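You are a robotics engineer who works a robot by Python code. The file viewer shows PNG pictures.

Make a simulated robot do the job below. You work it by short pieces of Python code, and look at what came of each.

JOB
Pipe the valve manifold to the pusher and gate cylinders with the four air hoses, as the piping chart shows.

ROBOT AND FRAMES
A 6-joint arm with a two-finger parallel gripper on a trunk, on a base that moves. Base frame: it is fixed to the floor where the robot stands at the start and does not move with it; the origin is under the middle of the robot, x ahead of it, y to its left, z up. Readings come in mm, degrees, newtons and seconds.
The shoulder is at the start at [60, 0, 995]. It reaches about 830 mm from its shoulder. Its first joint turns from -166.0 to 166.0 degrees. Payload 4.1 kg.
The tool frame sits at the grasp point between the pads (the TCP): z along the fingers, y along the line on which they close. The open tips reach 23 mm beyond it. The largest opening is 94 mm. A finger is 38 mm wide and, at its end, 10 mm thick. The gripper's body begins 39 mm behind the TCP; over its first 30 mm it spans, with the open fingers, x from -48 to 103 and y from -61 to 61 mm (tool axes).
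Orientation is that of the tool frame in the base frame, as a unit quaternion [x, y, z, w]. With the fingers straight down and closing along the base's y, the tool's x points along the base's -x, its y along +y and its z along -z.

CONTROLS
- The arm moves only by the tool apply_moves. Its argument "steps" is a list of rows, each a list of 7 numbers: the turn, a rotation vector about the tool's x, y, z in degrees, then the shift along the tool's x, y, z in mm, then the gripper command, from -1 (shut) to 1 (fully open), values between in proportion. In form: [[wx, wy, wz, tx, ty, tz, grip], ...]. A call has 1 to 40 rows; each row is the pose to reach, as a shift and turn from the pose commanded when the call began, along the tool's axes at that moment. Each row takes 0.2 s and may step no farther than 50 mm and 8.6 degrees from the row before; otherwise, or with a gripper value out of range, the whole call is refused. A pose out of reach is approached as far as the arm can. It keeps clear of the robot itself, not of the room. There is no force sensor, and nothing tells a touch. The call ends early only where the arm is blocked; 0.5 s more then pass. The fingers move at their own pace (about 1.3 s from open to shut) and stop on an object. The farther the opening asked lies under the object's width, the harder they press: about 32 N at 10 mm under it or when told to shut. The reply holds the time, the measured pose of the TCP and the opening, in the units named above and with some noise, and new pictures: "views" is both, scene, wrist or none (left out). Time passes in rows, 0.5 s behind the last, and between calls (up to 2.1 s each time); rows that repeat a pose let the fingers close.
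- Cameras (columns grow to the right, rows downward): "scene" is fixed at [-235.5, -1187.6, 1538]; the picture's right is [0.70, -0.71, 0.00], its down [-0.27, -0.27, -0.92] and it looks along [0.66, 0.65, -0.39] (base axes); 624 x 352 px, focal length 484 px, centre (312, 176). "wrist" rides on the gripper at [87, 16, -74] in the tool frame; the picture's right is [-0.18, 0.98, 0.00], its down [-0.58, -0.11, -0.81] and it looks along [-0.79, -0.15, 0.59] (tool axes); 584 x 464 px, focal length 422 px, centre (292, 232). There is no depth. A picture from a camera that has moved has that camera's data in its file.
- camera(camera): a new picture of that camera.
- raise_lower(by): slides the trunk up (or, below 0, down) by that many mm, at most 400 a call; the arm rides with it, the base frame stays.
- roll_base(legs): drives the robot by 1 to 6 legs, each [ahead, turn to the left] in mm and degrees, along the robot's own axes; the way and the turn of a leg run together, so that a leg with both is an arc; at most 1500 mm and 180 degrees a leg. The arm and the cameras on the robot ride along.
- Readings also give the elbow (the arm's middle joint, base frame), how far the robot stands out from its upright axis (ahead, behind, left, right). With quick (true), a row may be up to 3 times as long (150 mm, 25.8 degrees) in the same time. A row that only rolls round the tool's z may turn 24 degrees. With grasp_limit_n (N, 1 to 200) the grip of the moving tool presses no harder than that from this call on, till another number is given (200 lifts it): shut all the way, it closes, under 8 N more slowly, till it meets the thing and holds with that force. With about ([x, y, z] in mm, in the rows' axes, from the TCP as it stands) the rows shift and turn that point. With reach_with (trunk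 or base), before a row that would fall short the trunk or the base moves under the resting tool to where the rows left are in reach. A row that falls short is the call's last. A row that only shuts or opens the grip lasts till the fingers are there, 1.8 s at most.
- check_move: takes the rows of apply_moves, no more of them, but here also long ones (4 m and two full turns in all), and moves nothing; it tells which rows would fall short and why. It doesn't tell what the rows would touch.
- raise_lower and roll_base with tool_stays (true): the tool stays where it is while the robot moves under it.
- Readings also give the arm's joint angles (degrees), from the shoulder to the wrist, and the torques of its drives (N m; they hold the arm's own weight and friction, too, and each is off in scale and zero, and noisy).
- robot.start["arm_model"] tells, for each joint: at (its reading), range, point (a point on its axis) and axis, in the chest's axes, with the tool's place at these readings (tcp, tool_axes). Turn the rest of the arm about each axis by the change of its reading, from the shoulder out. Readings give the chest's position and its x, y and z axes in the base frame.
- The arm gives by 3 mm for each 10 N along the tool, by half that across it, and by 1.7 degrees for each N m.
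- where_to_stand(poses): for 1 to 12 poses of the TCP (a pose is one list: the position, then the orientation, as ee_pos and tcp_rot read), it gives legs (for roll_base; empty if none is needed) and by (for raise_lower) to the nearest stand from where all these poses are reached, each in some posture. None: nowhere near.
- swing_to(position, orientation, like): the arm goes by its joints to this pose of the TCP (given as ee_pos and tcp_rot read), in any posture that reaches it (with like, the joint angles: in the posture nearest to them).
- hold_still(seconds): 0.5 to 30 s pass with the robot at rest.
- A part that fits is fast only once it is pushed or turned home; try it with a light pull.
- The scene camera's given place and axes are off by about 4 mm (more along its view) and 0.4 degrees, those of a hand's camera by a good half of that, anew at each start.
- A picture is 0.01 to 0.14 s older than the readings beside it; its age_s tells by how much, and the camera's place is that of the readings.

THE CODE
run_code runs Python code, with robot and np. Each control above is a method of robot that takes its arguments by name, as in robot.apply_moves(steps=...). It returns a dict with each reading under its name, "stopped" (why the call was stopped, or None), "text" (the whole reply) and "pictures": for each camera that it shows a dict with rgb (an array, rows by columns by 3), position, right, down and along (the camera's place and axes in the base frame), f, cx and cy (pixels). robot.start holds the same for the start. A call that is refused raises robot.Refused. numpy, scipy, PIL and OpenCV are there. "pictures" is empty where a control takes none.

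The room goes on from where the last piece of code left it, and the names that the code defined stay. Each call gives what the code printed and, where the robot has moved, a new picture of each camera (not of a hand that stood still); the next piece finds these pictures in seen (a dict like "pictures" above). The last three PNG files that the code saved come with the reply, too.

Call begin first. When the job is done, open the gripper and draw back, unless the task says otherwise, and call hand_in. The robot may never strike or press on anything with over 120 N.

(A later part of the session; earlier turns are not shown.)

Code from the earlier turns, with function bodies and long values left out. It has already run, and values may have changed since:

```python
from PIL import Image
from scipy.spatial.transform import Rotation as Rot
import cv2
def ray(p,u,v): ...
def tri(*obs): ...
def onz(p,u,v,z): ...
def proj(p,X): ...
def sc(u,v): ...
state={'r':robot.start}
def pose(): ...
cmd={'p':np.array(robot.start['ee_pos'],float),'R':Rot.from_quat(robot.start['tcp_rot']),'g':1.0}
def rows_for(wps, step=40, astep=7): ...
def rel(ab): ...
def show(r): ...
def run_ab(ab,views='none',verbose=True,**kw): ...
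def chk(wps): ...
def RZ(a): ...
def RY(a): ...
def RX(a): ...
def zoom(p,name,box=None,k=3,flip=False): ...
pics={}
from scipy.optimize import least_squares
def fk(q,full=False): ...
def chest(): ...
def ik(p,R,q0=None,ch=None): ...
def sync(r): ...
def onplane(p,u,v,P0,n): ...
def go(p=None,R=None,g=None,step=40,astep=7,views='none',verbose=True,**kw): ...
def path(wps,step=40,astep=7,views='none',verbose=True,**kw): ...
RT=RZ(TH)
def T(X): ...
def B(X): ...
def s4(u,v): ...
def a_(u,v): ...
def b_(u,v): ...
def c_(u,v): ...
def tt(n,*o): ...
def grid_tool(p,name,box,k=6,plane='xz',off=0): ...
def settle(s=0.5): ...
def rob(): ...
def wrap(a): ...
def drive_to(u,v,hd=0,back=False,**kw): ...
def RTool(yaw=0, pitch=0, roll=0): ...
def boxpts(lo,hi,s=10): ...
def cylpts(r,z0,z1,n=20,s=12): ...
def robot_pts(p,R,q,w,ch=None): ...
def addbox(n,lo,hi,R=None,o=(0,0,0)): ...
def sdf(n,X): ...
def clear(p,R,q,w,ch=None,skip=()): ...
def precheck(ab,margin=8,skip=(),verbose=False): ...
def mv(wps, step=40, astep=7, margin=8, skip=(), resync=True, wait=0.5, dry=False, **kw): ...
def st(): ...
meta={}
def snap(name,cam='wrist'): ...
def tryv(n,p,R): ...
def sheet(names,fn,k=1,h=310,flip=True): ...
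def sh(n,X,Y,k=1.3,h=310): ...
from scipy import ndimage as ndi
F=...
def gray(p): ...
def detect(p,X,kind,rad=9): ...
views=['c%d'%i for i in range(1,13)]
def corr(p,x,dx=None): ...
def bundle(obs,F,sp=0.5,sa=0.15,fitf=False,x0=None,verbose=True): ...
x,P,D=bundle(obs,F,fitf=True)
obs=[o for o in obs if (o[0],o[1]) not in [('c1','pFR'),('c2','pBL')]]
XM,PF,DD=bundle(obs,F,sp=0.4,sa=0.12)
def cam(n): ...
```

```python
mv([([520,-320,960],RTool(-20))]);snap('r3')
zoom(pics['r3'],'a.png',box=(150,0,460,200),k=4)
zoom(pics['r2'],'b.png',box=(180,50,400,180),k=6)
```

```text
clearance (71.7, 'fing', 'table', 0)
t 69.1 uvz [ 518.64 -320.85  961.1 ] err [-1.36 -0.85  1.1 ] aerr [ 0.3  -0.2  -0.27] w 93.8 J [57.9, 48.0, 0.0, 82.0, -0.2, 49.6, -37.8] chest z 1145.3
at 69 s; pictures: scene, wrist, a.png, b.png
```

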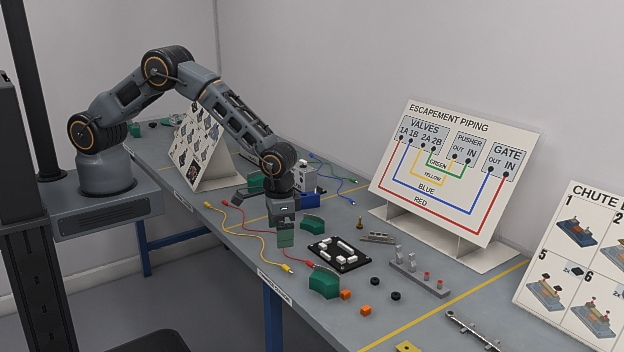

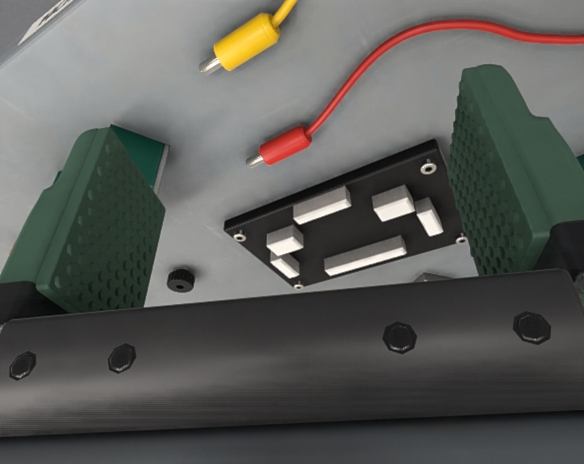

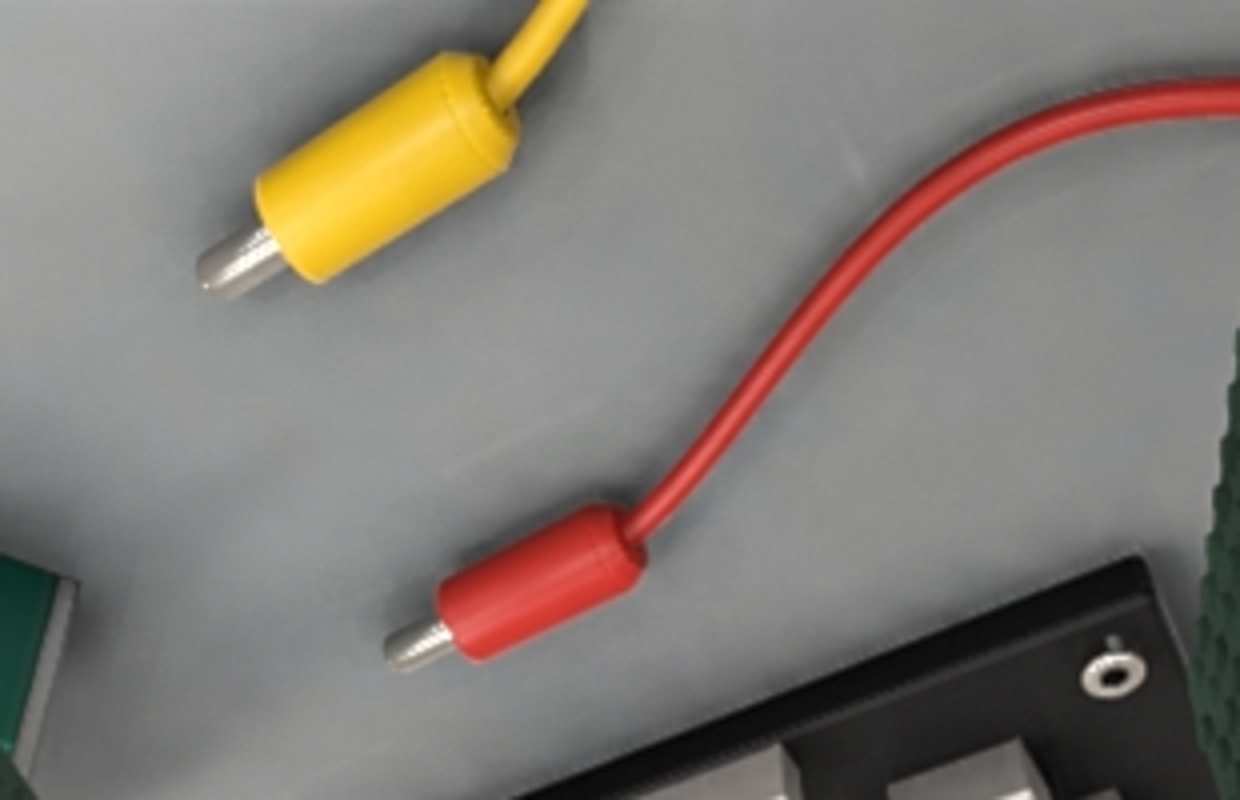

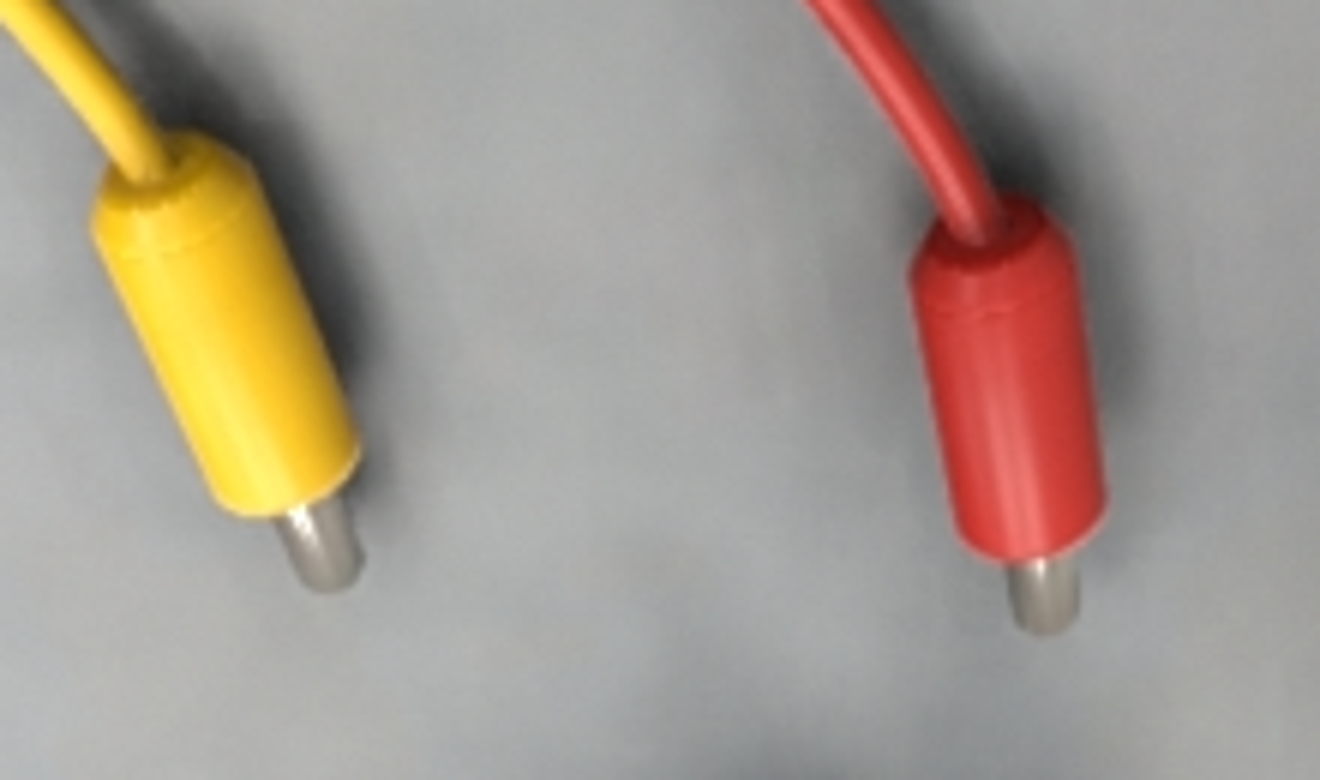

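```python
from scipy.spatial import ConvexHull
def score(rgb,col):
    f=rgb.astype(np.float32);R_,G_,B_=f[...,0],f[...,1],f[...,2];s=f.sum(2)+30
    if col=='red': return (R_-np.maximum(G_,B_))/s
    if col=='yellow': return (np.minimum(R_,G_)-B_)/s
    if col=='blue': return (B_-np.maximum(R_,G_))/s
    if col=='green': return (G_-np.maximum(R_,B_))/s
def chroma(rgb,col):
    f=rgb.astype(np.float32);R_,G_,B_=f[...,0],f[...,1],f[...,2]
    return {'red':R_-(G_+B_)/2,'yellow':(R_+G_)/2-B_,'blue':B_-(R_+G_)/2,'green':G_-(R_+B_)/2}[col]
def projN(p,X):
    d=X-p['position'];z=d@p['along']
    return np.stack([p['cx']+p['f']*(d@p['right'])/z,p['cy']+p['f']*(d@p['down'])/z],1)
AN=np.linspace(0,2*np.pi,48,endpoint=False)
def ring(c,d,r):
    a=np.cross(d,[0,0,1]);a/=np.linalg.norm(a);b=np.cross(d,a)
    return c+r*(np.outer(np.cos(AN),a)+np.outer(np.sin(AN),b))
def dirv(yaw,pit=0): 
    y,p=np.radians([yaw,pit]);return np.array([np.cos(y)*np.cos(p),np.sin(y)*np.cos(p),np.sin(p)])
SH=dict(r=7.,L=26.,L2=30.,r2=4.5,rt=3.5,Lt=14.)
def plugpts(c,d,S):  # c: centre of the body's front face (bench frame)
    return np.r_[ring(c,d,S['r']),ring(c-d*S['L'],d,S['r']),ring(c-d*S['L2'],d,S['r2'])]
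def hullof(p,X):
    q=projN(p,B(X));h=ConvexHull(q);return q[h.vertices],h.equations
def edgepts(p,c,d,S,col,rng=5,excl=None):
    poly,_=hullof(p,plugpts(c,d,S));ch=chroma(p['rgb'],col);out=[]
    P2=np.r_[poly,poly[:1]];seg=np.linalg.norm(np.diff(P2,axis=0),axis=1);cs=np.r_[0,np.cumsum(seg)];cen=poly.mean(0)
    for s in np.arange(0,cs[-1],1.5):
        i=np.searchsorted(cs,s,'right')-1;t=(P2[i+1]-P2[i])/seg[i];q=P2[i]+t*(s-cs[i]);n=np.array([t[1],-t[0]])
        if n@(q-cen)<0:n=-n
        ts=np.arange(-rng,rng+.01,.25);L=q+np.outer(ts,n)
        if L.min()<1 or L[:,0].max()>582: continue
        v=ndi.map_coordinates(ch,[L[:,1]-.5,L[:,0]-.5],order=1)
        if v[:6].mean()-v[-4:].mean()<20 or v[-4:].mean()>0.45*v[:6].mean(): continue
        g=-ndi.gaussian_filter1d(v,2,order=1);j=np.argmax(g)
        if j<2 or j>len(g)-3: continue
        w=np.clip(g-g[j]*.5,0,None);w[np.abs(np.arange(len(g))-j)>6]=0
        out.append(q+n*(w@ts)/w.sum())
    return np.array(out).reshape(-1,2)
def fitplug(names,c,yaw,col,shape=False,z=None,pit=None,rngs=(7,4,3),cams=None,draw='fit.png'):
    S=dict(SH);x=np.r_[c,yaw,0.,S['r'],S['L'],S['L2'],S['r2']];cs=cams or [cam(n) for n in names]
    def un(x): return x[:3],dirv(x[3],x[4]),dict(S,r=x[5],L=x[6],L2=x[7],r2=x[8])
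    for rng in rngs:
        E=[edgepts(p,*un(x),col,rng) for p in cs]
        def f(x):
            r=[]
            for p,e in zip(cs,E):
                _,eq=hullof(p,plugpts(*un(x)));r.append((e@eq[:,:2].T+eq[:,2]).max(1))
            r.append((x[5:]-[SH['r'],SH['L'],SH['L2'],SH['r2']])*(0.05 if shape else 100))
            r.append([0 if z is None else (x[2]-z)*100,0.02*x[4] if pit is None else (x[4]-pit)*100])
            return np.concatenate(r)
        s=least_squares(f,x,loss='soft_l1',f_scale=.4,diff_step=None,x_scale=1.0);x=s.x
    n=sum(len(e) for e in E);print(col,'front',x[:3],'yaw,pitch',x[3:5],'shape',x[5:],'n',n,'med',np.median(np.abs(s.fun[:n])).round(2))
    if draw:
        ims=[]
        for p,e in zip(cs,E):
            c_,d_,S_=un(x);m=proj(p,B(c_-d_*8));h=70;k=3.5
            M=np.array([[k,0,(h-m[0])*k+k/2-.5],[0,k,(h-m[1])*k+k/2-.5]]);im=cv2.warpAffine(p['rgb'],M,(int(2*h*k),int(2*h*k)),flags=cv2.INTER_CUBIC)
            tr=lambda q:((q-m+h)*k*8).astype(np.int32)
            cv2.polylines(im,[tr(hullof(p,plugpts(c_,d_,S_))[0])],True,(255,255,255),1,cv2.LINE_AA,3)
            cv2.polylines(im,[tr(hullof(p,np.r_[ring(c_,d_,S['rt']),ring(c_+d_*S['Lt'],d_,S['rt'])])[0])],True,(255,0,255),1,cv2.LINE_AA,3)
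            ims.append(im)
        Image.fromarray(np.hstack(ims)).save(draw)
    return x
cr=T(tri((cam('r2'),180+1030/6,50+520/6),(cam('r3'),150+462/4,622/4))[0]);cy_=T(tri((cam('r2'),180+290/6,50+465/6),(cam('r3'),150+290/4,228/4))[0]);print(cr,cy_)
xr=fitplug(['r1','r2','r3'],cr,-90,'red',shape=True,draw='a.png')
xy=fitplug(['r1','r2','r3'],cy_,-88,'yellow',shape=True,draw='b.png')
pts=[(45,109),(60,101),(75,95),(90,97),(110,107),(130,116),(150,117),(165,109),(180,95),(195,83),(207,81),(222,87),(240,97),(262,105),(280,105),(295,100),(311,97)]
Q=np.array([T(onz(cam('o5'),u,v,856)) for u,v in pts]);print(np.linalg.norm(np.diff(Q,axis=0),axis=1).sum(),Q[0],Q[-1])
```

```text
[ 579.88 -370.24  858.42] [ 520.52 -354.08  857.52]
red front [ 580.15 -369.89  857.88] yaw,pitch [-87.36   0.2 ] shape [ 6.19 24.14 27.5   4.66] n 258 med 0.24
yellow front [ 520.46 -353.34  858.19] yaw,pitch [-88.18   0.28] shape [ 6.23 24.3  27.49  4.57] n 294 med 0.2
465.54763510199234 [ 576.06 -343.59  856.  ] [558.3   70.32 856.  ]
at 69 s; pictures: a.png, b.png
```

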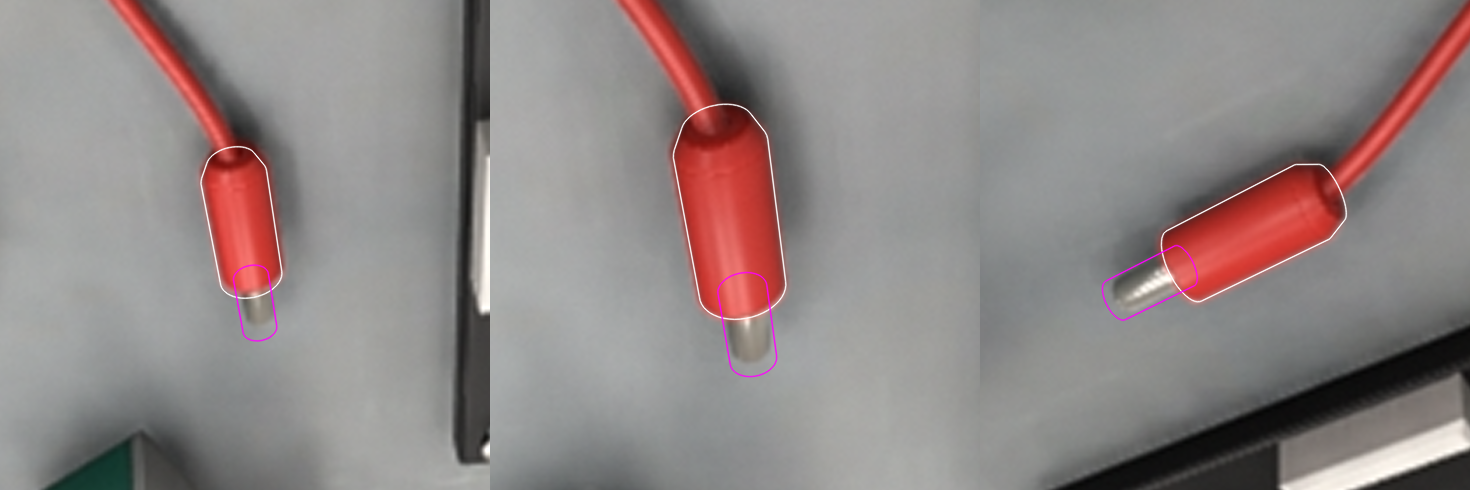

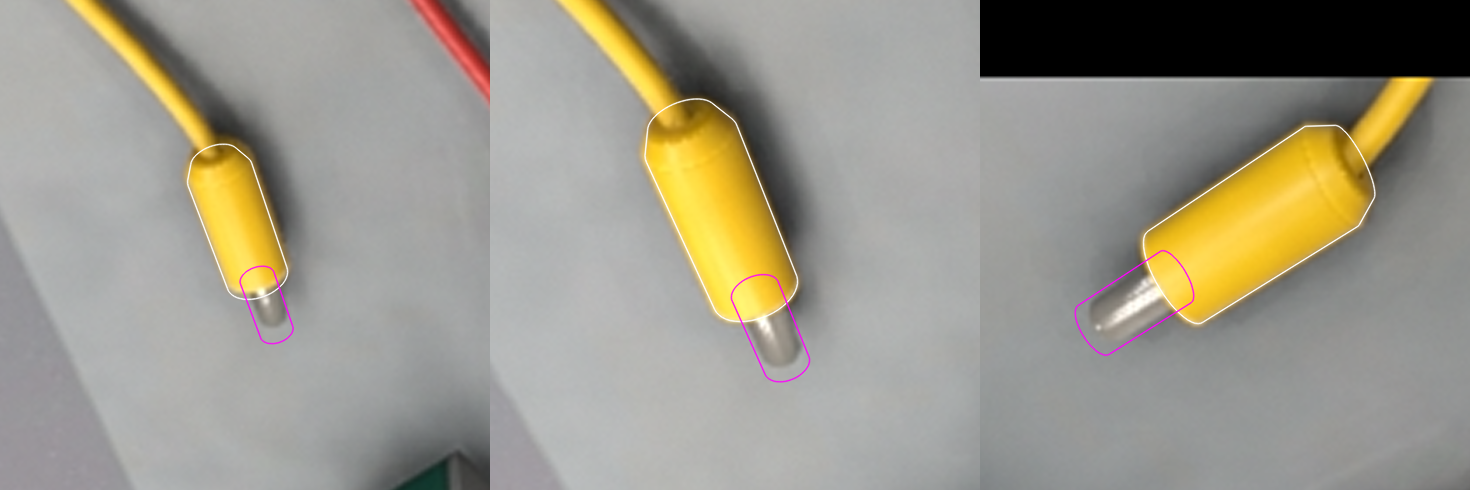

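```python
SH.update(r=6.2,L=24.2,L2=27.5,r2=4.6,rt=2.8,Lt=12.)
addbox('table',[465,-2000,800],[1068,1200,852])
addbox('gblk2',[535,-500,852],[590,-415,922]);addbox('pcb',[618,-410,852],[725,-250,880])
def G(w): return w/47-1
def grip(w=None,g=None,**kw):
    g=G(w) if g is None else g
    r=robot.apply_moves(steps=[[0,0,0,0,0,0,g]],**kw);cmd['g']=g;state['r']=robot.hold_still(seconds=0.5);print('grip',state['r']['grip_width'])
def fine(p,R,n=3,tol=0.35,atol=0.25,**kw):
    for i in range(n):
        P,Rm=pose();e=np.linalg.norm(T(P)-p);ea=np.degrees((Rm.inv()*R).magnitude())
        if e<tol and ea<atol: break
        mv([(p,R)],**kw)
OFF=22.
mv([([560,-320,960],RTool(-87),G(36))])
d=dirv(xr[3]);pg=xr[:3]-d*OFF
mv([([pg[0],pg[1],905],RTool(xr[3]))]);fine(np.array([pg[0],pg[1],905]),RTool(xr[3]))
snap('r4');x4=fitplug(['r4'],xr[:3],xr[3],'red',z=858,pit=0,rngs=(5,4))
zoom(pics['r4'],'a.png',k=2)
```

```text
clearance (43.0, 'fing', 'gblk2', 0)
t 72.1 uvz [ 560.95 -318.16  960.2 ] err [0.95 1.84 0.2 ] aerr [0.01 0.16 0.14] w 35.7 J [54.1, 52.1, 0.0, 74.3, 0.0, 53.7, 33.2] chest z 1145.3
  clearance (9.4, 'fing', 'pcb', 1)
t 73.4 uvz [ 580.42 -348.35  905.  ] err [ 1.28 -0.43  0.  ] aerr [ 0.22 -0.42  0.27] w 35.7 J [54.4, 65.1, 0.0, 59.5, -0.4, 55.3, 33.7] chest z 1145.3
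  clearance (9.4, 'fing', 'pcb', 0)
t 74.4 uvz [ 577.41 -348.59  905.4 ] err [-1.72 -0.68  0.4 ] aerr [-0.08  0.09 -0.22] w 35.7 J [54.6, 65.0, 0.0, 59.7, 0.2, 55.3, 32.6] chest z 1145.3
  clearance (9.4, 'fing', 'pcb', 0)
t 75.4 uvz [ 578.82 -346.3   903.2 ] err [-0.31  1.61 -1.8 ] aerr [-0.08  0.09 -0.22] w 35.7 J [54.5, 65.0, 0.0, 60.0, 0.2, 55.1, 32.7] chest z 1145.3
  clearance (9.4, 'fing', 'pcb', 0)
t 76.5 uvz [ 579.87 -348.14  905.  ] err [ 0.74 -0.23  0.  ] aerr [-0.16  0.01  0.27] w 35.7 J [54.5, 65.2, 0.0, 59.1, 0.2, 55.7, 33.2] chest z 1145.3
red front [ 581.53 -370.45  858.  ] yaw,pitch [-87.37   0.  ] shape [ 6.27 24.2  27.5   4.6 ] n 133 med 0.16
at 77 s; pictures: scene, wrist, fit.png, a.png
```

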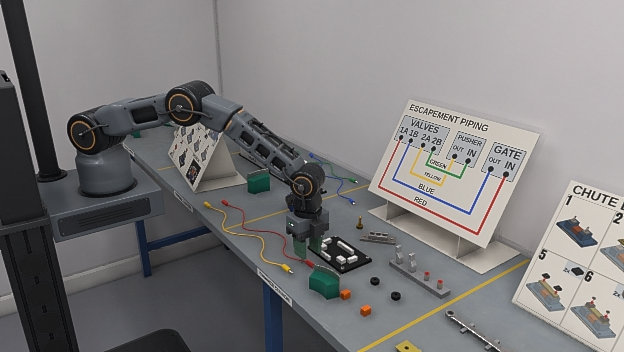

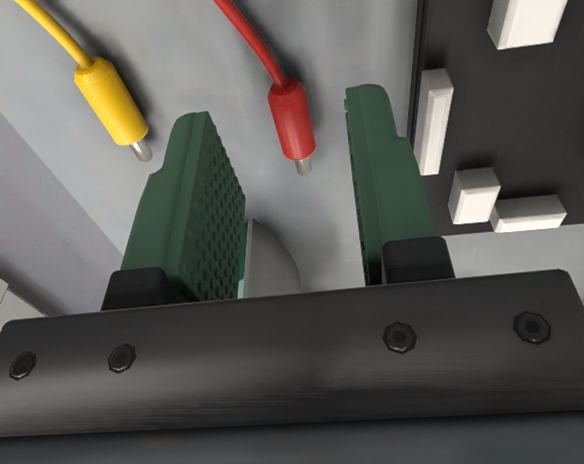

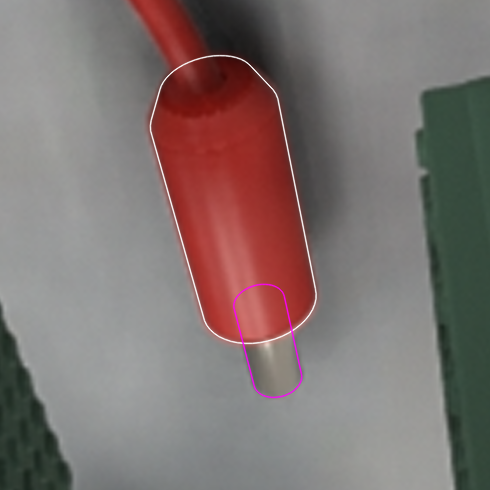

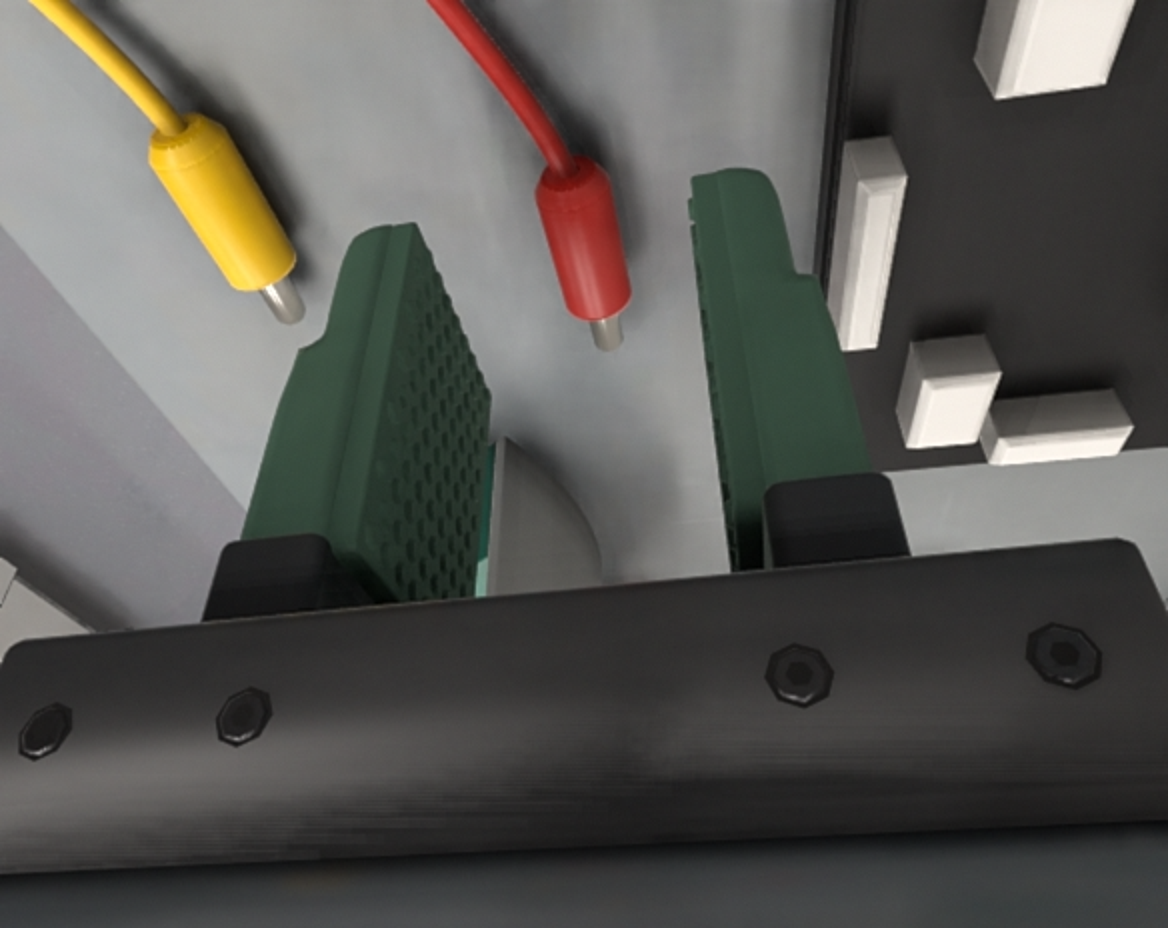

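```python
def step(dx=(0,0,0),rot=(0,0,0),n=1,hold=0,wait=0.5):
    # dx in bench axes, relative to the commanded pose
    R=cmd['R'];t=R.inv().apply(B(dx));rows=[[float(a*i/n) for a in list(rot)+list(t)]+[cmd['g']] for i in range(1,n+1)]
    rows+= [rows[-1]]*hold
    r=robot.apply_moves(steps=rows);state['r']=r
    cmd['p']=cmd['p']+B(dx);cmd['R']=R*Rot.from_rotvec(np.radians(rot))
    if r['stopped']: print('STOPPED',r['text'])
    if wait: state['r']=robot.hold_still(seconds=wait)
    return r
def here(): return T(pose()[0])
mv([([577,-345,912],)])
p0=here();c0=T(cmd['p'])
import io,contextlib
def quiet(f,*a,**k):
    with contextlib.redirect_stdout(io.StringIO()): return f(*a,**k)
for dx in [(0,0,0),(0,0,0),(0,0,.5),(0,0,.5),(0,0,.5),(0,0,.5),(0,0,-.5),(0,0,-.5),(0,0,-.5),(0,0,-.5),(0,.5,0),(0,.5,0),(0,.5,0),(0,.5,0),(0,-.5,0),(0,-.5,0),(0,-.5,0),(0,-.5,0)]:
    r=step(dx);a=T(r['ee_pos'])-p0;snap('t');x=quiet(fitplug,['t'],x4[:3],x4[3],'red',z=858,pit=0,rngs=(5,4),draw=None)
    print('cmd',T(cmd['p'])-c0,'meas',a,here()-p0,'ang',np.degrees((cmd['R'].inv()*pose()[1]).as_rotvec()),'plug',x[:2],state['r']['joint angles'])
```

```text
clearance (14.5, 'fing', 'pcb', 0)
t 77.7 uvz [ 576.26 -346.16  912.5 ] err [-0.74 -1.16  0.5 ] aerr [0. 0. 0.] w 35.7 J [54.5, 63.6, 0.0, 61.2, 0.2, 55.3, 33.2] chest z 1145.3
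cmd [0. 0. 0.] meas [0. 0. 0.] [0. 0. 0.] ang [0. 0. 0.] plug [ 581.22 -368.64] [54.5, 63.6, 0.0, 61.2, 0.2, 55.3, 33.2]
cmd [0. 0. 0.] meas [0. 0. 0.] [0. 0. 0.] ang [0. 0. 0.] plug [ 581.23 -368.73] [54.5, 63.6, 0.0, 61.2, 0.2, 55.3, 33.2]
cmd [0.  0.  0.5] meas [ 0.68  1.85 -0.2 ] [ 0.69  1.75 -0.1 ] ang [0. 0. 0.] plug [ 580.36 -369.3 ] [54.6, 63.4, 0.0, 61.5, 0.2, 55.1, 33.1]
cmd [0. 0. 1.] meas [0.54 0.4  1.1 ] [0.55 0.31 1.3 ] ang [0. 0. 0.] plug [ 581.5  -369.39] [54.5, 63.2, 0.0, 61.6, 0.2, 55.2, 33.2]
cmd [0.  0.  1.5] meas [0.4  0.58 2.  ] [0.4  0.58 2.  ] ang [0. 0. 0.] plug [ 580.59 -368.95] [54.5, 63.1, 0.0, 61.6, 0.2, 55.3, 33.2]
cmd [0. 0. 2.] meas [0.4  0.58 2.  ] [0.4  0.58 2.  ] ang [0. 0. 0.] plug [ 580.6  -368.96] [54.5, 63.1, 0.0, 61.6, 0.2, 55.3, 33.2]
cmd [0.  0.  1.5] meas [0.4  0.58 2.  ] [0.4  0.58 2.  ] ang [0. 0. 0.] plug [ 580.6  -368.97] [54.5, 63.1, 0.0, 61.6, 0.2, 55.3, 33.2]
cmd [0. 0. 1.] meas [0.2  0.55 0.4 ] [0.2  0.55 0.5 ] ang [0. 0. 0.] plug [ 580.46 -369.09] [54.6, 63.3, 0.0, 61.6, 0.2, 55.2, 33.2]
cmd [0.  0.  0.5] meas [0.2  0.55 0.5 ] [0.2  0.55 0.5 ] ang [0. 0. 0.] plug [ 580.47 -369.08] [54.6, 63.3, 0.0, 61.6, 0.2, 55.2, 33.2]
cmd [0. 0. 0.] meas [0.96 1.4  0.5 ] [0.98 1.3  0.6 ] ang [0. 0. 0.] plug [ 581.5 -370.2] [54.6, 63.4, 0.0, 61.5, 0.2, 55.1, 33.1]
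cmd [0.  0.5 0. ] meas [0.98 1.3  0.6 ] [0.98 1.3  0.6 ] ang [0. 0. 0.] plug [ 581.51 -370.21] [54.6, 63.4, 0.0, 61.5, 0.2, 55.1, 33.1]
cmd [0. 1. 0.] meas [0.96 0.89 0.5 ] [0.94 0.99 0.5 ] ang [0. 0. 0.] plug [ 580.98 -368.39] [54.6, 63.3, 0.0, 61.5, 0.2, 55.2, 33.1]
cmd [0.  1.5 0. ] meas [1.73 1.64 0.2 ] [1.83 1.66 0.3 ] ang [0. 0. 0.] plug [ 580.03 -369.58] [54.5, 63.3, 0.0, 61.6, 0.2, 55.1, 33.2]
cmd [0. 2. 0.] meas [1.13 2.14 2.1 ] [1.25 2.06 2.1 ] ang [0. 0. 0.] plug [ 581.04 -370.48] [54.4, 63.1, 0.0, 61.8, 0.2, 55.2, 33.3]
cmd [0.  1.5 0. ] meas [1.25 2.06 2.1 ] [1.25 2.06 2.1 ] ang [0. 0. 0.] plug [ 581.05 -370.46] [54.4, 63.1, 0.0, 61.8, 0.2, 55.2, 33.3]
cmd [0. 1. 0.] meas [1.02 2.22 1.5 ] [0.92 2.2  1.4 ] ang [0. 0. 0.] plug [ 581.13 -369.47] [54.5, 63.2, 0.0, 61.6, 0.2, 55.2, 33.2]
cmd [0.  0.5 0. ] meas [1.96 0.97 2.1 ] [1.92 1.17 2.1 ] ang [0. 0. 0.] plug [ 581.09 -369.05] [54.5, 63.4, 0.0, 61.2, 0.2, 55.4, 33.2]
cmd [0. 0. 0.] meas [ 2.18 -0.82  1.7 ] [ 2.18 -0.82  1.7 ] ang [0. 0. 0.] plug [ 581.43 -369.14] [54.6, 63.5, 0.0, 61.0, 0.2, 55.5, 33.2]
at 94 s; pictures: scene, wrist
```

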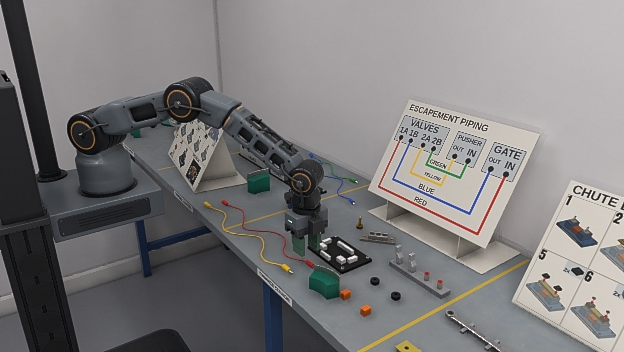

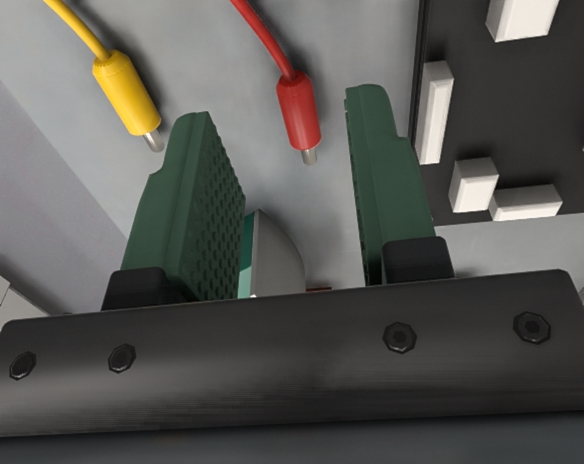

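```python
# nominal camera in the tool frame, from the pictures' data
ps=[];Cs=[]
for n in meta:
    r=meta[n];p=pics[n]
    if p['f']>450: continue
    R=Rot.from_quat(r['tcp_rot']);ps.append(R.inv().apply(p['position']-np.array(r['ee_pos'])));Cs.append(R.inv().as_matrix()@np.array([p['right'],p['down'],p['along']]).T)
print(np.mean(ps,0),np.std(ps,0));C0=Rot.from_matrix(Cs).mean().as_matrix();print(C0.T.round(4).tolist(),np.degrees((Rot.from_matrix(Cs)*Rot.from_matrix(C0).inv()).magnitude()).round(2))
TC=corr(dict(position=np.mean(ps,0),right=C0[:,0],down=C0[:,1],along=C0[:,2],f=421.5,cx=292.,cy=232.),XM);print(TC['position'])
for (u,v),y in [((207.5,111.5),-17.85),((346,89),17.85),((245,199),-17.85),((108,128),-46.9),((165,210),-46.9),((464,69),46.9),((448,165),46.9)]:
    print(y,onplane(TC,u,v,[0,y,0],np.array([0,1,0])),onz(TC,u,v,23))
im=cv2.resize(pics['t']['rgb'],None,fx=3,fy=3,interpolation=cv2.INTER_CUBIC)
for y in(-17.85,17.85):
    q=projN(TC,np.array([[19,y,-20],[19,y,23],[-19,y,23],[-19,y,-20]]))*3
    cv2.polylines(im,[q.astype(np.int32)],False,(255,255,0),1,cv2.LINE_AA)
Image.fromarray(im[150:950,350:1400]).save('a.png')
```

```text
[ 87.23  16.93 -74.11] [1.38 1.15 1.08]
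[[-0.1836, 0.983, 0.0002], [-0.5816, -0.1084, -0.8062], [-0.7925, -0.1481, 0.5916]] [0.06 0.07 0.08 0.22 0.08 0.12 0.21 0.05 0.04 0.1  0.11 0.07 0.1  0.23 0.07 0.07 0.09]
[ 85.99  17.62 -72.19]
-17.85 [ 19.92 -17.85  21.03] [ 18.52 -18.6   23.  ]
17.85 [ 76.24  17.85 -58.44] [18.46 19.24 23.  ]
-17.85 [-16.51 -17.85  21.14] [-18.55 -18.56  23.  ]
-46.9 [ 19.92 -46.9   20.94] [ 18.46 -48.33  23.  ]
-46.9 [-17.14 -46.9   21.42] [-18.88 -47.99  23.  ]
46.9 [22.47 46.9  17.6 ] [18.65 48.66 23.  ]
46.9 [-10.7   46.9   18.93] [-15.02  48.21  23.  ]
at 94 s; pictures: a.png
```

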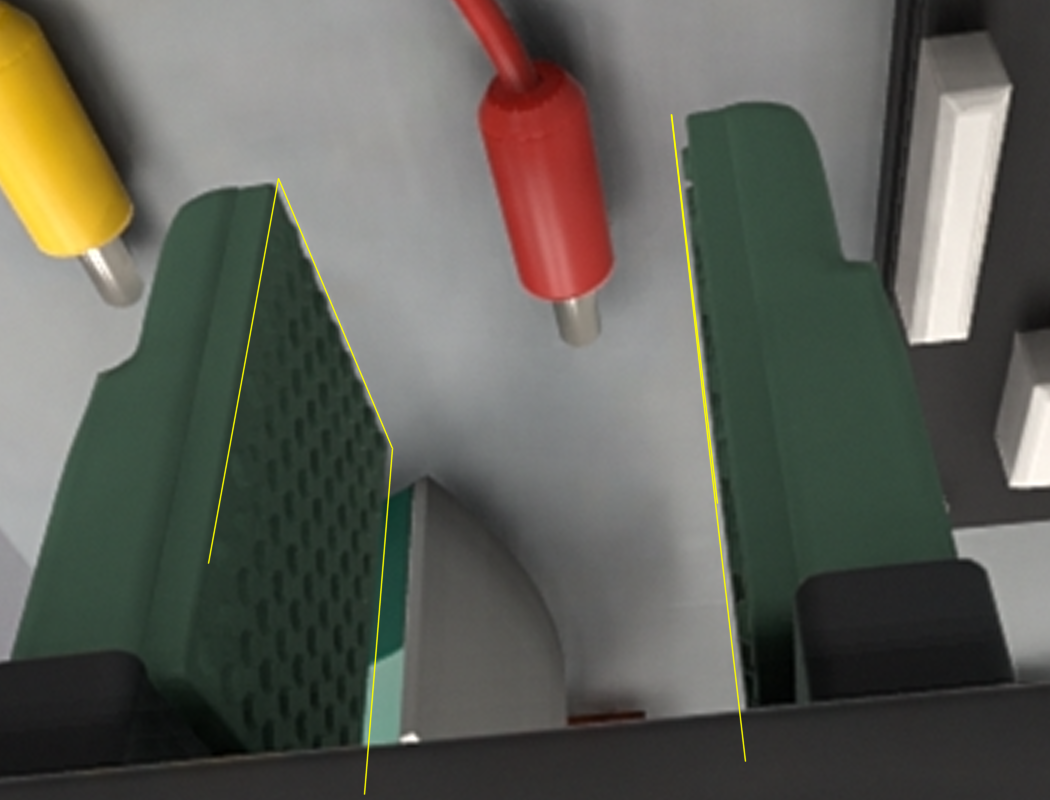

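```python
for n in meta:
    r=meta[n];p=pics[n];R=Rot.from_quat(r['tcp_rot'])
    cp,cR=np.array(r['chest position']),np.array(r['chest axes']).T
    a,Bm=fk(r['joint angles'])
    print(n,'tool',R.inv().apply(p['position']-np.array(r['ee_pos'])),'bench',T(p['position']-np.array(r['ee_pos'])-R.apply([87,16,-74])),'fk-ee',T(cp+cR@a-r['ee_pos']),r['chest position'])
```

```text
c1 tool [ 85.77  17.14 -75.49] bench [1.23 1.14 1.49] fk-ee [-0.43  0.27 -0.05] [192.8, 102.3, 1145.3]
c2 tool [ 85.41  17.36 -74.17] bench [-0.38  2.06  0.18] fk-ee [-0.01  0.37  0.16] [192.9, 102.3, 1145.3]
c3 tool [ 86.33  16.12 -72.02] bench [ 0.58  1.02 -1.73] fk-ee [-0.53  0.08 -1.88] [192.9, 102.3, 1145.3]
c4 tool [ 85.49  18.01 -74.79] bench [0.94 2.34 0.78] fk-ee [0.11 0.57 0.31] [192.9, 102.3, 1145.3]
c5 tool [ 85.6   18.   -73.97] bench [ 1.39  2.   -0.03] fk-ee [0.65 0.22 0.04] [192.8, 102.3, 1145.3]
c6 tool [ 87.23  17.14 -73.82] bench [ 0.8   0.84 -0.18] fk-ee [-0.61 -0.61  0.64] [192.8, 102.3, 1145.3]
c7 tool [ 87.79  15.82 -73.88] bench [-0.04  0.81 -0.12] fk-ee [-0.81 -0.46 -1.17] [192.9, 102.3, 1145.3]
c8 tool [ 87.55  16.34 -73.66] bench [ 0.62  0.3  -0.24] fk-ee [ 0.09 -0.69 -0.17] [192.8, 102.3, 1145.3]
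c9 tool [ 88.68  14.82 -71.66] bench [ 2.2   1.8  -1.27] fk-ee [ 1.33  1.27 -0.98] [192.8, 102.3, 1145.3]
c10 tool [ 88.2   17.64 -74.97] bench [0.81 1.86 0.97] fk-ee [-0.73  0.04  0.86] [192.9, 102.3, 1145.3]
c11 tool [ 86.23  17.7  -74.49] bench [-0.17  1.86  0.5 ] fk-ee [ 0.63 -0.14 -0.26] [192.9, 102.3, 1145.3]
c12 tool [ 87.36  14.87 -74.65] bench [ 1.16 -0.27  0.65] fk-ee [ 0.49 -0.86  0.04] [192.8, 102.3, 1145.3]
r1 tool [ 90.01  16.86 -73.04] bench [ 0.86  3.01 -0.95] fk-ee [-0.14  0.2  -1.65] [192.8, 102.2, 1145.3]
r2 tool [ 87.4   15.92 -74.85] bench [-0.09  0.4   0.85] fk-ee [ 0.1  -1.44  0.89] [192.8, 102.1, 1145.3]
r3 tool [ 86.52  19.43 -74.01] bench [ 1.62  3.07 -0.01] fk-ee [0.39 0.94 0.44] [192.8, 102.2, 1145.3]
r4 tool [ 87.3   17.6  -76.03] bench [1.58 0.36 2.04] fk-ee [ 0.59 -0.74  1.45] [192.8, 102.2, 1145.3]
t tool [ 90.04  17.   -74.43] bench [0.88 3.08 0.44] fk-ee [-0.92  0.41  0.02] [192.8, 102.2, 1145.3]
at 94 s; pictures: none, as the robot has not moved
```

```python
A=[];b=[]
for n in meta:
    r=meta[n];p=pics[n];R=Rot.from_quat(r['tcp_rot'])
    A.append(np.c_[R.as_matrix(),RT.as_matrix()]);b.append(p['position']-np.array(r['ee_pos']))
A.append(np.c_[np.eye(3)*3,np.zeros((3,3))]);b.append(np.array([87,16,-74.])*3)
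sol=np.linalg.lstsq(np.vstack(A),np.concatenate(b),rcond=None)[0];print(sol)
MOUNT=sol[:3];BOFF=sol[3:]
TC=corr(dict(position=MOUNT,right=C0[:,0],down=C0[:,1],along=C0[:,2],f=421.5,cx=292.,cy=232.),XM);print(TC['position'])
CT=np.array([TC['right'],TC['down'],TC['along']]).T
def toolpose(c):  # tool pose (bench frame) from a corrected camera
    Rm=np.array([c['right'],c['down'],c['along']]).T@CT.T
    return T(c['position']-Rm@TC['position']),RT.inv()*Rot.from_matrix(Rm)
def intool(c,X):
    p,R=toolpose(c);return R.inv().apply(np.array(X)-p)
pf=np.array([580.9,-369.5,858]);d=dirv(-87.4);pg=pf-d*OFF-BOFF*[1,1,0]
mv([([pg[0],pg[1],886],RTool(-87.4))],margin=3)
snap('r5');x5=fitplug(['r5'],pf,-87.4,'red',z=858,pit=0,rngs=(5,4));print(intool(cam('r5'),x5[:3]),toolpose(cam('r5'))[0])
```

```text
[ 87.05  16.18 -73.99   0.79   1.44   0.21]
[ 85.81  16.86 -72.06]
  clearance (7.3, 'fing', 'pcb', 0)
t 95.3 uvz [ 578.11 -349.07  882.5 ] err [-1.   -0.11 -3.5 ] aerr [-0.16  0.01  0.23] w 35.7 J [54.6, 67.8, 0.0, 58.5, 0.2, 53.8, 33.1] chest z 1145.3
red front [ 581.73 -368.64  858.  ] yaw,pitch [-87.19  -0.  ] shape [ 6.21 24.2  27.5   4.6 ] n 138 med 0.15
[-22.23   1.09  25.45] [ 579.6  -346.51  883.47]
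at 95 s; pictures: scene, wrist, fit.png
```

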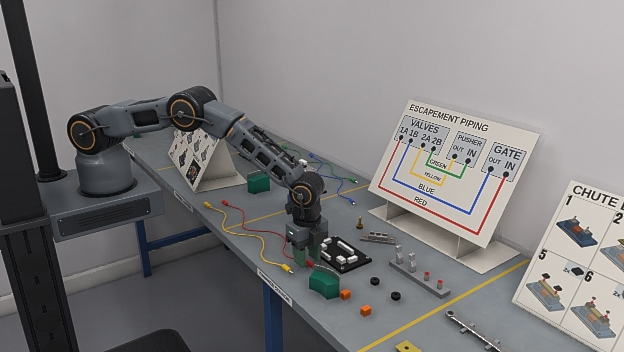

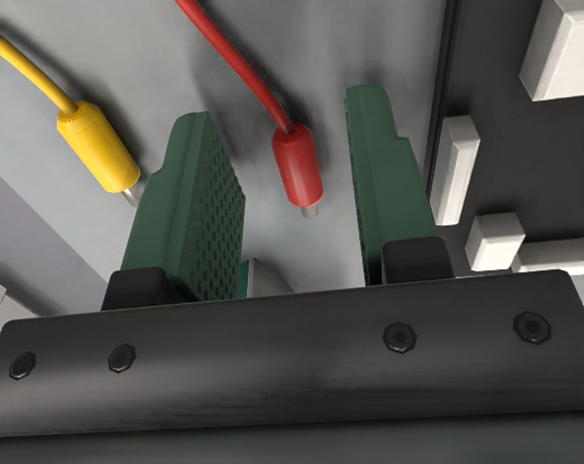

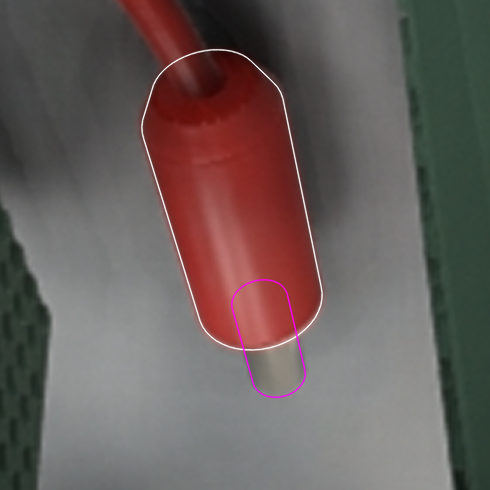

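```python
KF={'P':1.0,'A':0.05}
def update(dist=0,ang=0):
    # blend the noisy reading into my estimate of the commanded pose (free air only)
    KF['P']+=0.02+(0.003*dist)**2;KF['A']+=0.002+(0.002*ang)**2
    k=KF['P']/(KF['P']+1.0);ka=KF['A']/(KF['A']+0.05);p,R=pose()
    cmd['p']=cmd['p']+k*(p-cmd['p']);KF['P']*=1-k
    cmd['R']=cmd['R']*Rot.from_rotvec(ka*(cmd['R'].inv()*R).as_rotvec());KF['A']*=1-ka
def mv(wps,step=40,astep=7,margin=8,skip=(),upd=True,wait=0.5,dry=False,**kw):
    w=[];R=cmd['R'];g=cmd['g'];p0,R0=cmd['p'],cmd['R']
    for x in wps:
        R=x[1] if len(x)>1 and x[1] is not None else R
        g=x[2] if len(x)>2 else g
        w.append((B(np.array(x[0],float)-BOFF),R,g))
    ab=rows_for(w,step,astep);precheck(ab,margin,skip)
    if dry: return
    run_ab(ab,verbose=False,**kw)
    if wait: state['r']=robot.hold_still(seconds=wait)
    st()
    if upd: update(np.linalg.norm(cmd['p']-p0),np.degrees((R0.inv()*cmd['R']).magnitude()))
def here(): return T(pose()[0])+BOFF
def cmdp(): return T(cmd['p'])+BOFF
def st():
    r=state['r'];p,R=pose()
    print('t',r['time_s'],'uvz',here(),'err',T(p)-T(cmd['p']),'aerr',np.degrees((cmd['R'].inv()*R).as_rotvec()),'w',r['grip_width'],'J',r['joint angles'],'cz',r['chest position'][2])
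def sync(r):
    state['r']=r;cmd['p'],cmd['R']=pose();KF.update(P=1.0,A=0.05)
cmd['p']=B((toolpose(cam('r5'))[0]+here())/2-BOFF);KF['P']=0.6
c=cmdp()
mv([([c[0]+0.8,c[1],877.2],)],margin=0,step=3)
snap('r6');x6=fitplug(['r6'],pf,-87.4,'red',z=858,pit=0,rngs=(5,4));print(intool(cam('r6'),x6[:3]),toolpose(cam('r6'))[0])
grip(g=-1);st()
zoom(snap('r7'),'a.png',box=(170,50,420,300),k=4)
```

```text
clearance (2.0, 'fing', 'table', 1)
t 96.4 uvz [ 579.88 -347.45  879.41] err [-0.17 -0.38  2.21] aerr [-0.16  0.01  0.23] w 35.7 J [54.6, 68.5, 0.0, 57.7, 0.2, 53.8, 33.1] cz 1145.3
red front [ 580.95 -368.99  858.  ] yaw,pitch [-87.39   0.  ] shape [ 6.27 24.2  27.5   4.6 ] n 141 med 0.11
[-22.1    0.22  21.98] [ 579.77 -346.94  880.  ]
grip 11.5
t 97.9 uvz [ 579.9  -347.55  879.31] err [-0.08 -0.33  1.26] aerr [ 0.01  0.08 -0.37] w 11.5 J [54.6, 68.5, 0.0, 57.7, 0.2, 53.8, 32.6] cz 1145.3
at 98 s; pictures: scene, wrist, fit.png, a.png
```

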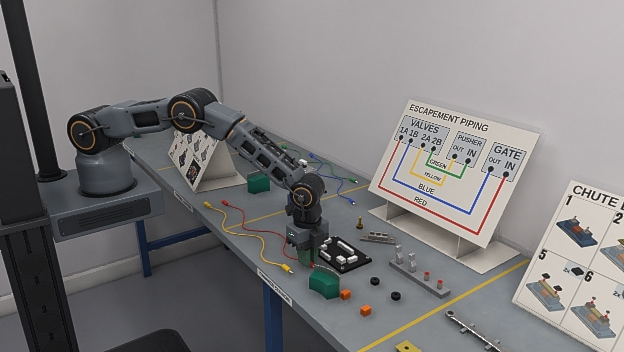

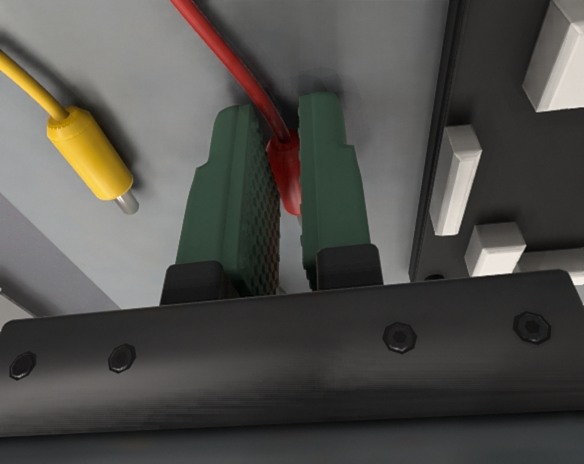

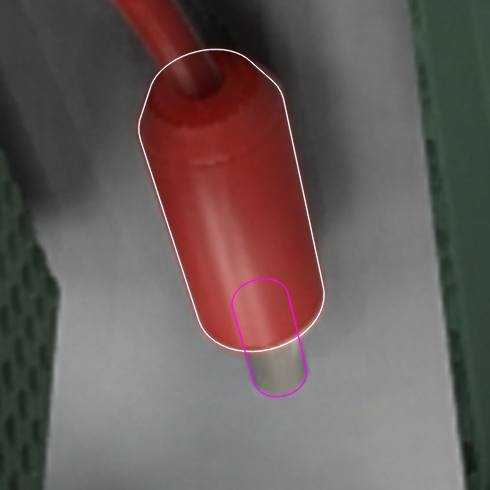

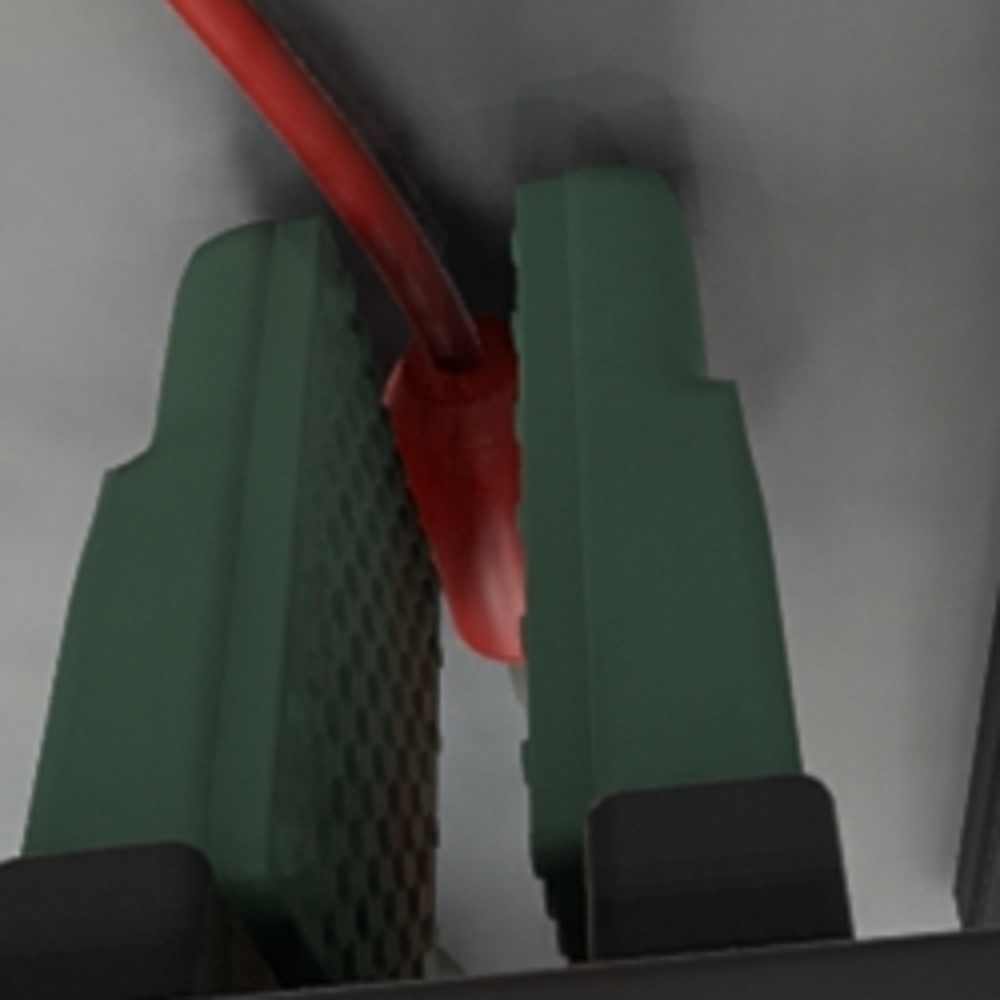

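```python
grip(w=30)
for i in range(2):
    step((0,0,-1.5));st()
    snap('r6');x6=quiet(fitplug,['r6'],pf,-87.4,'red',z=858,pit=0,rngs=(5,4));print(x6[:4],intool(cam('r6'),x6[:3]),toolpose(cam('r6'))[0],state['r']['joint torques'])
zoom(pics['r6'],'a.png',box=(170,50,420,300),k=4)
```

```text
grip 29.5
t 100.1 uvz [ 578.81 -347.14  878.71] err [-1.18  0.08  2.16] aerr [ 0.01  0.08 -0.37] w 29.5 J [54.7, 68.5, 0.0, 58.0, 0.2, 53.5, 32.5] cz 1145.3
[ 581.16 -367.82  858.    -88.08] [-20.43   0.83  18.53] [ 579.26 -347.52  876.59] [-1.49, -23.56, 0.37, -6.35, 0.06, 0.1, 0.0]
t 101.1 uvz [ 579.5  -347.01  874.91] err [-0.49  0.2  -0.14] aerr [ 0.01  0.08 -0.37] w 29.5 J [54.7, 68.8, 0.0, 57.8, 0.2, 53.4, 32.5] cz 1145.3
[ 580.55 -370.41  858.    -88.13] [-22.61   0.42  18.79] [ 578.95 -347.88  876.83] [-1.53, -23.59, 0.38, -6.27, 0.08, 0.11, -0.01]
at 101 s; pictures: scene, wrist, fit.png, a.png
```

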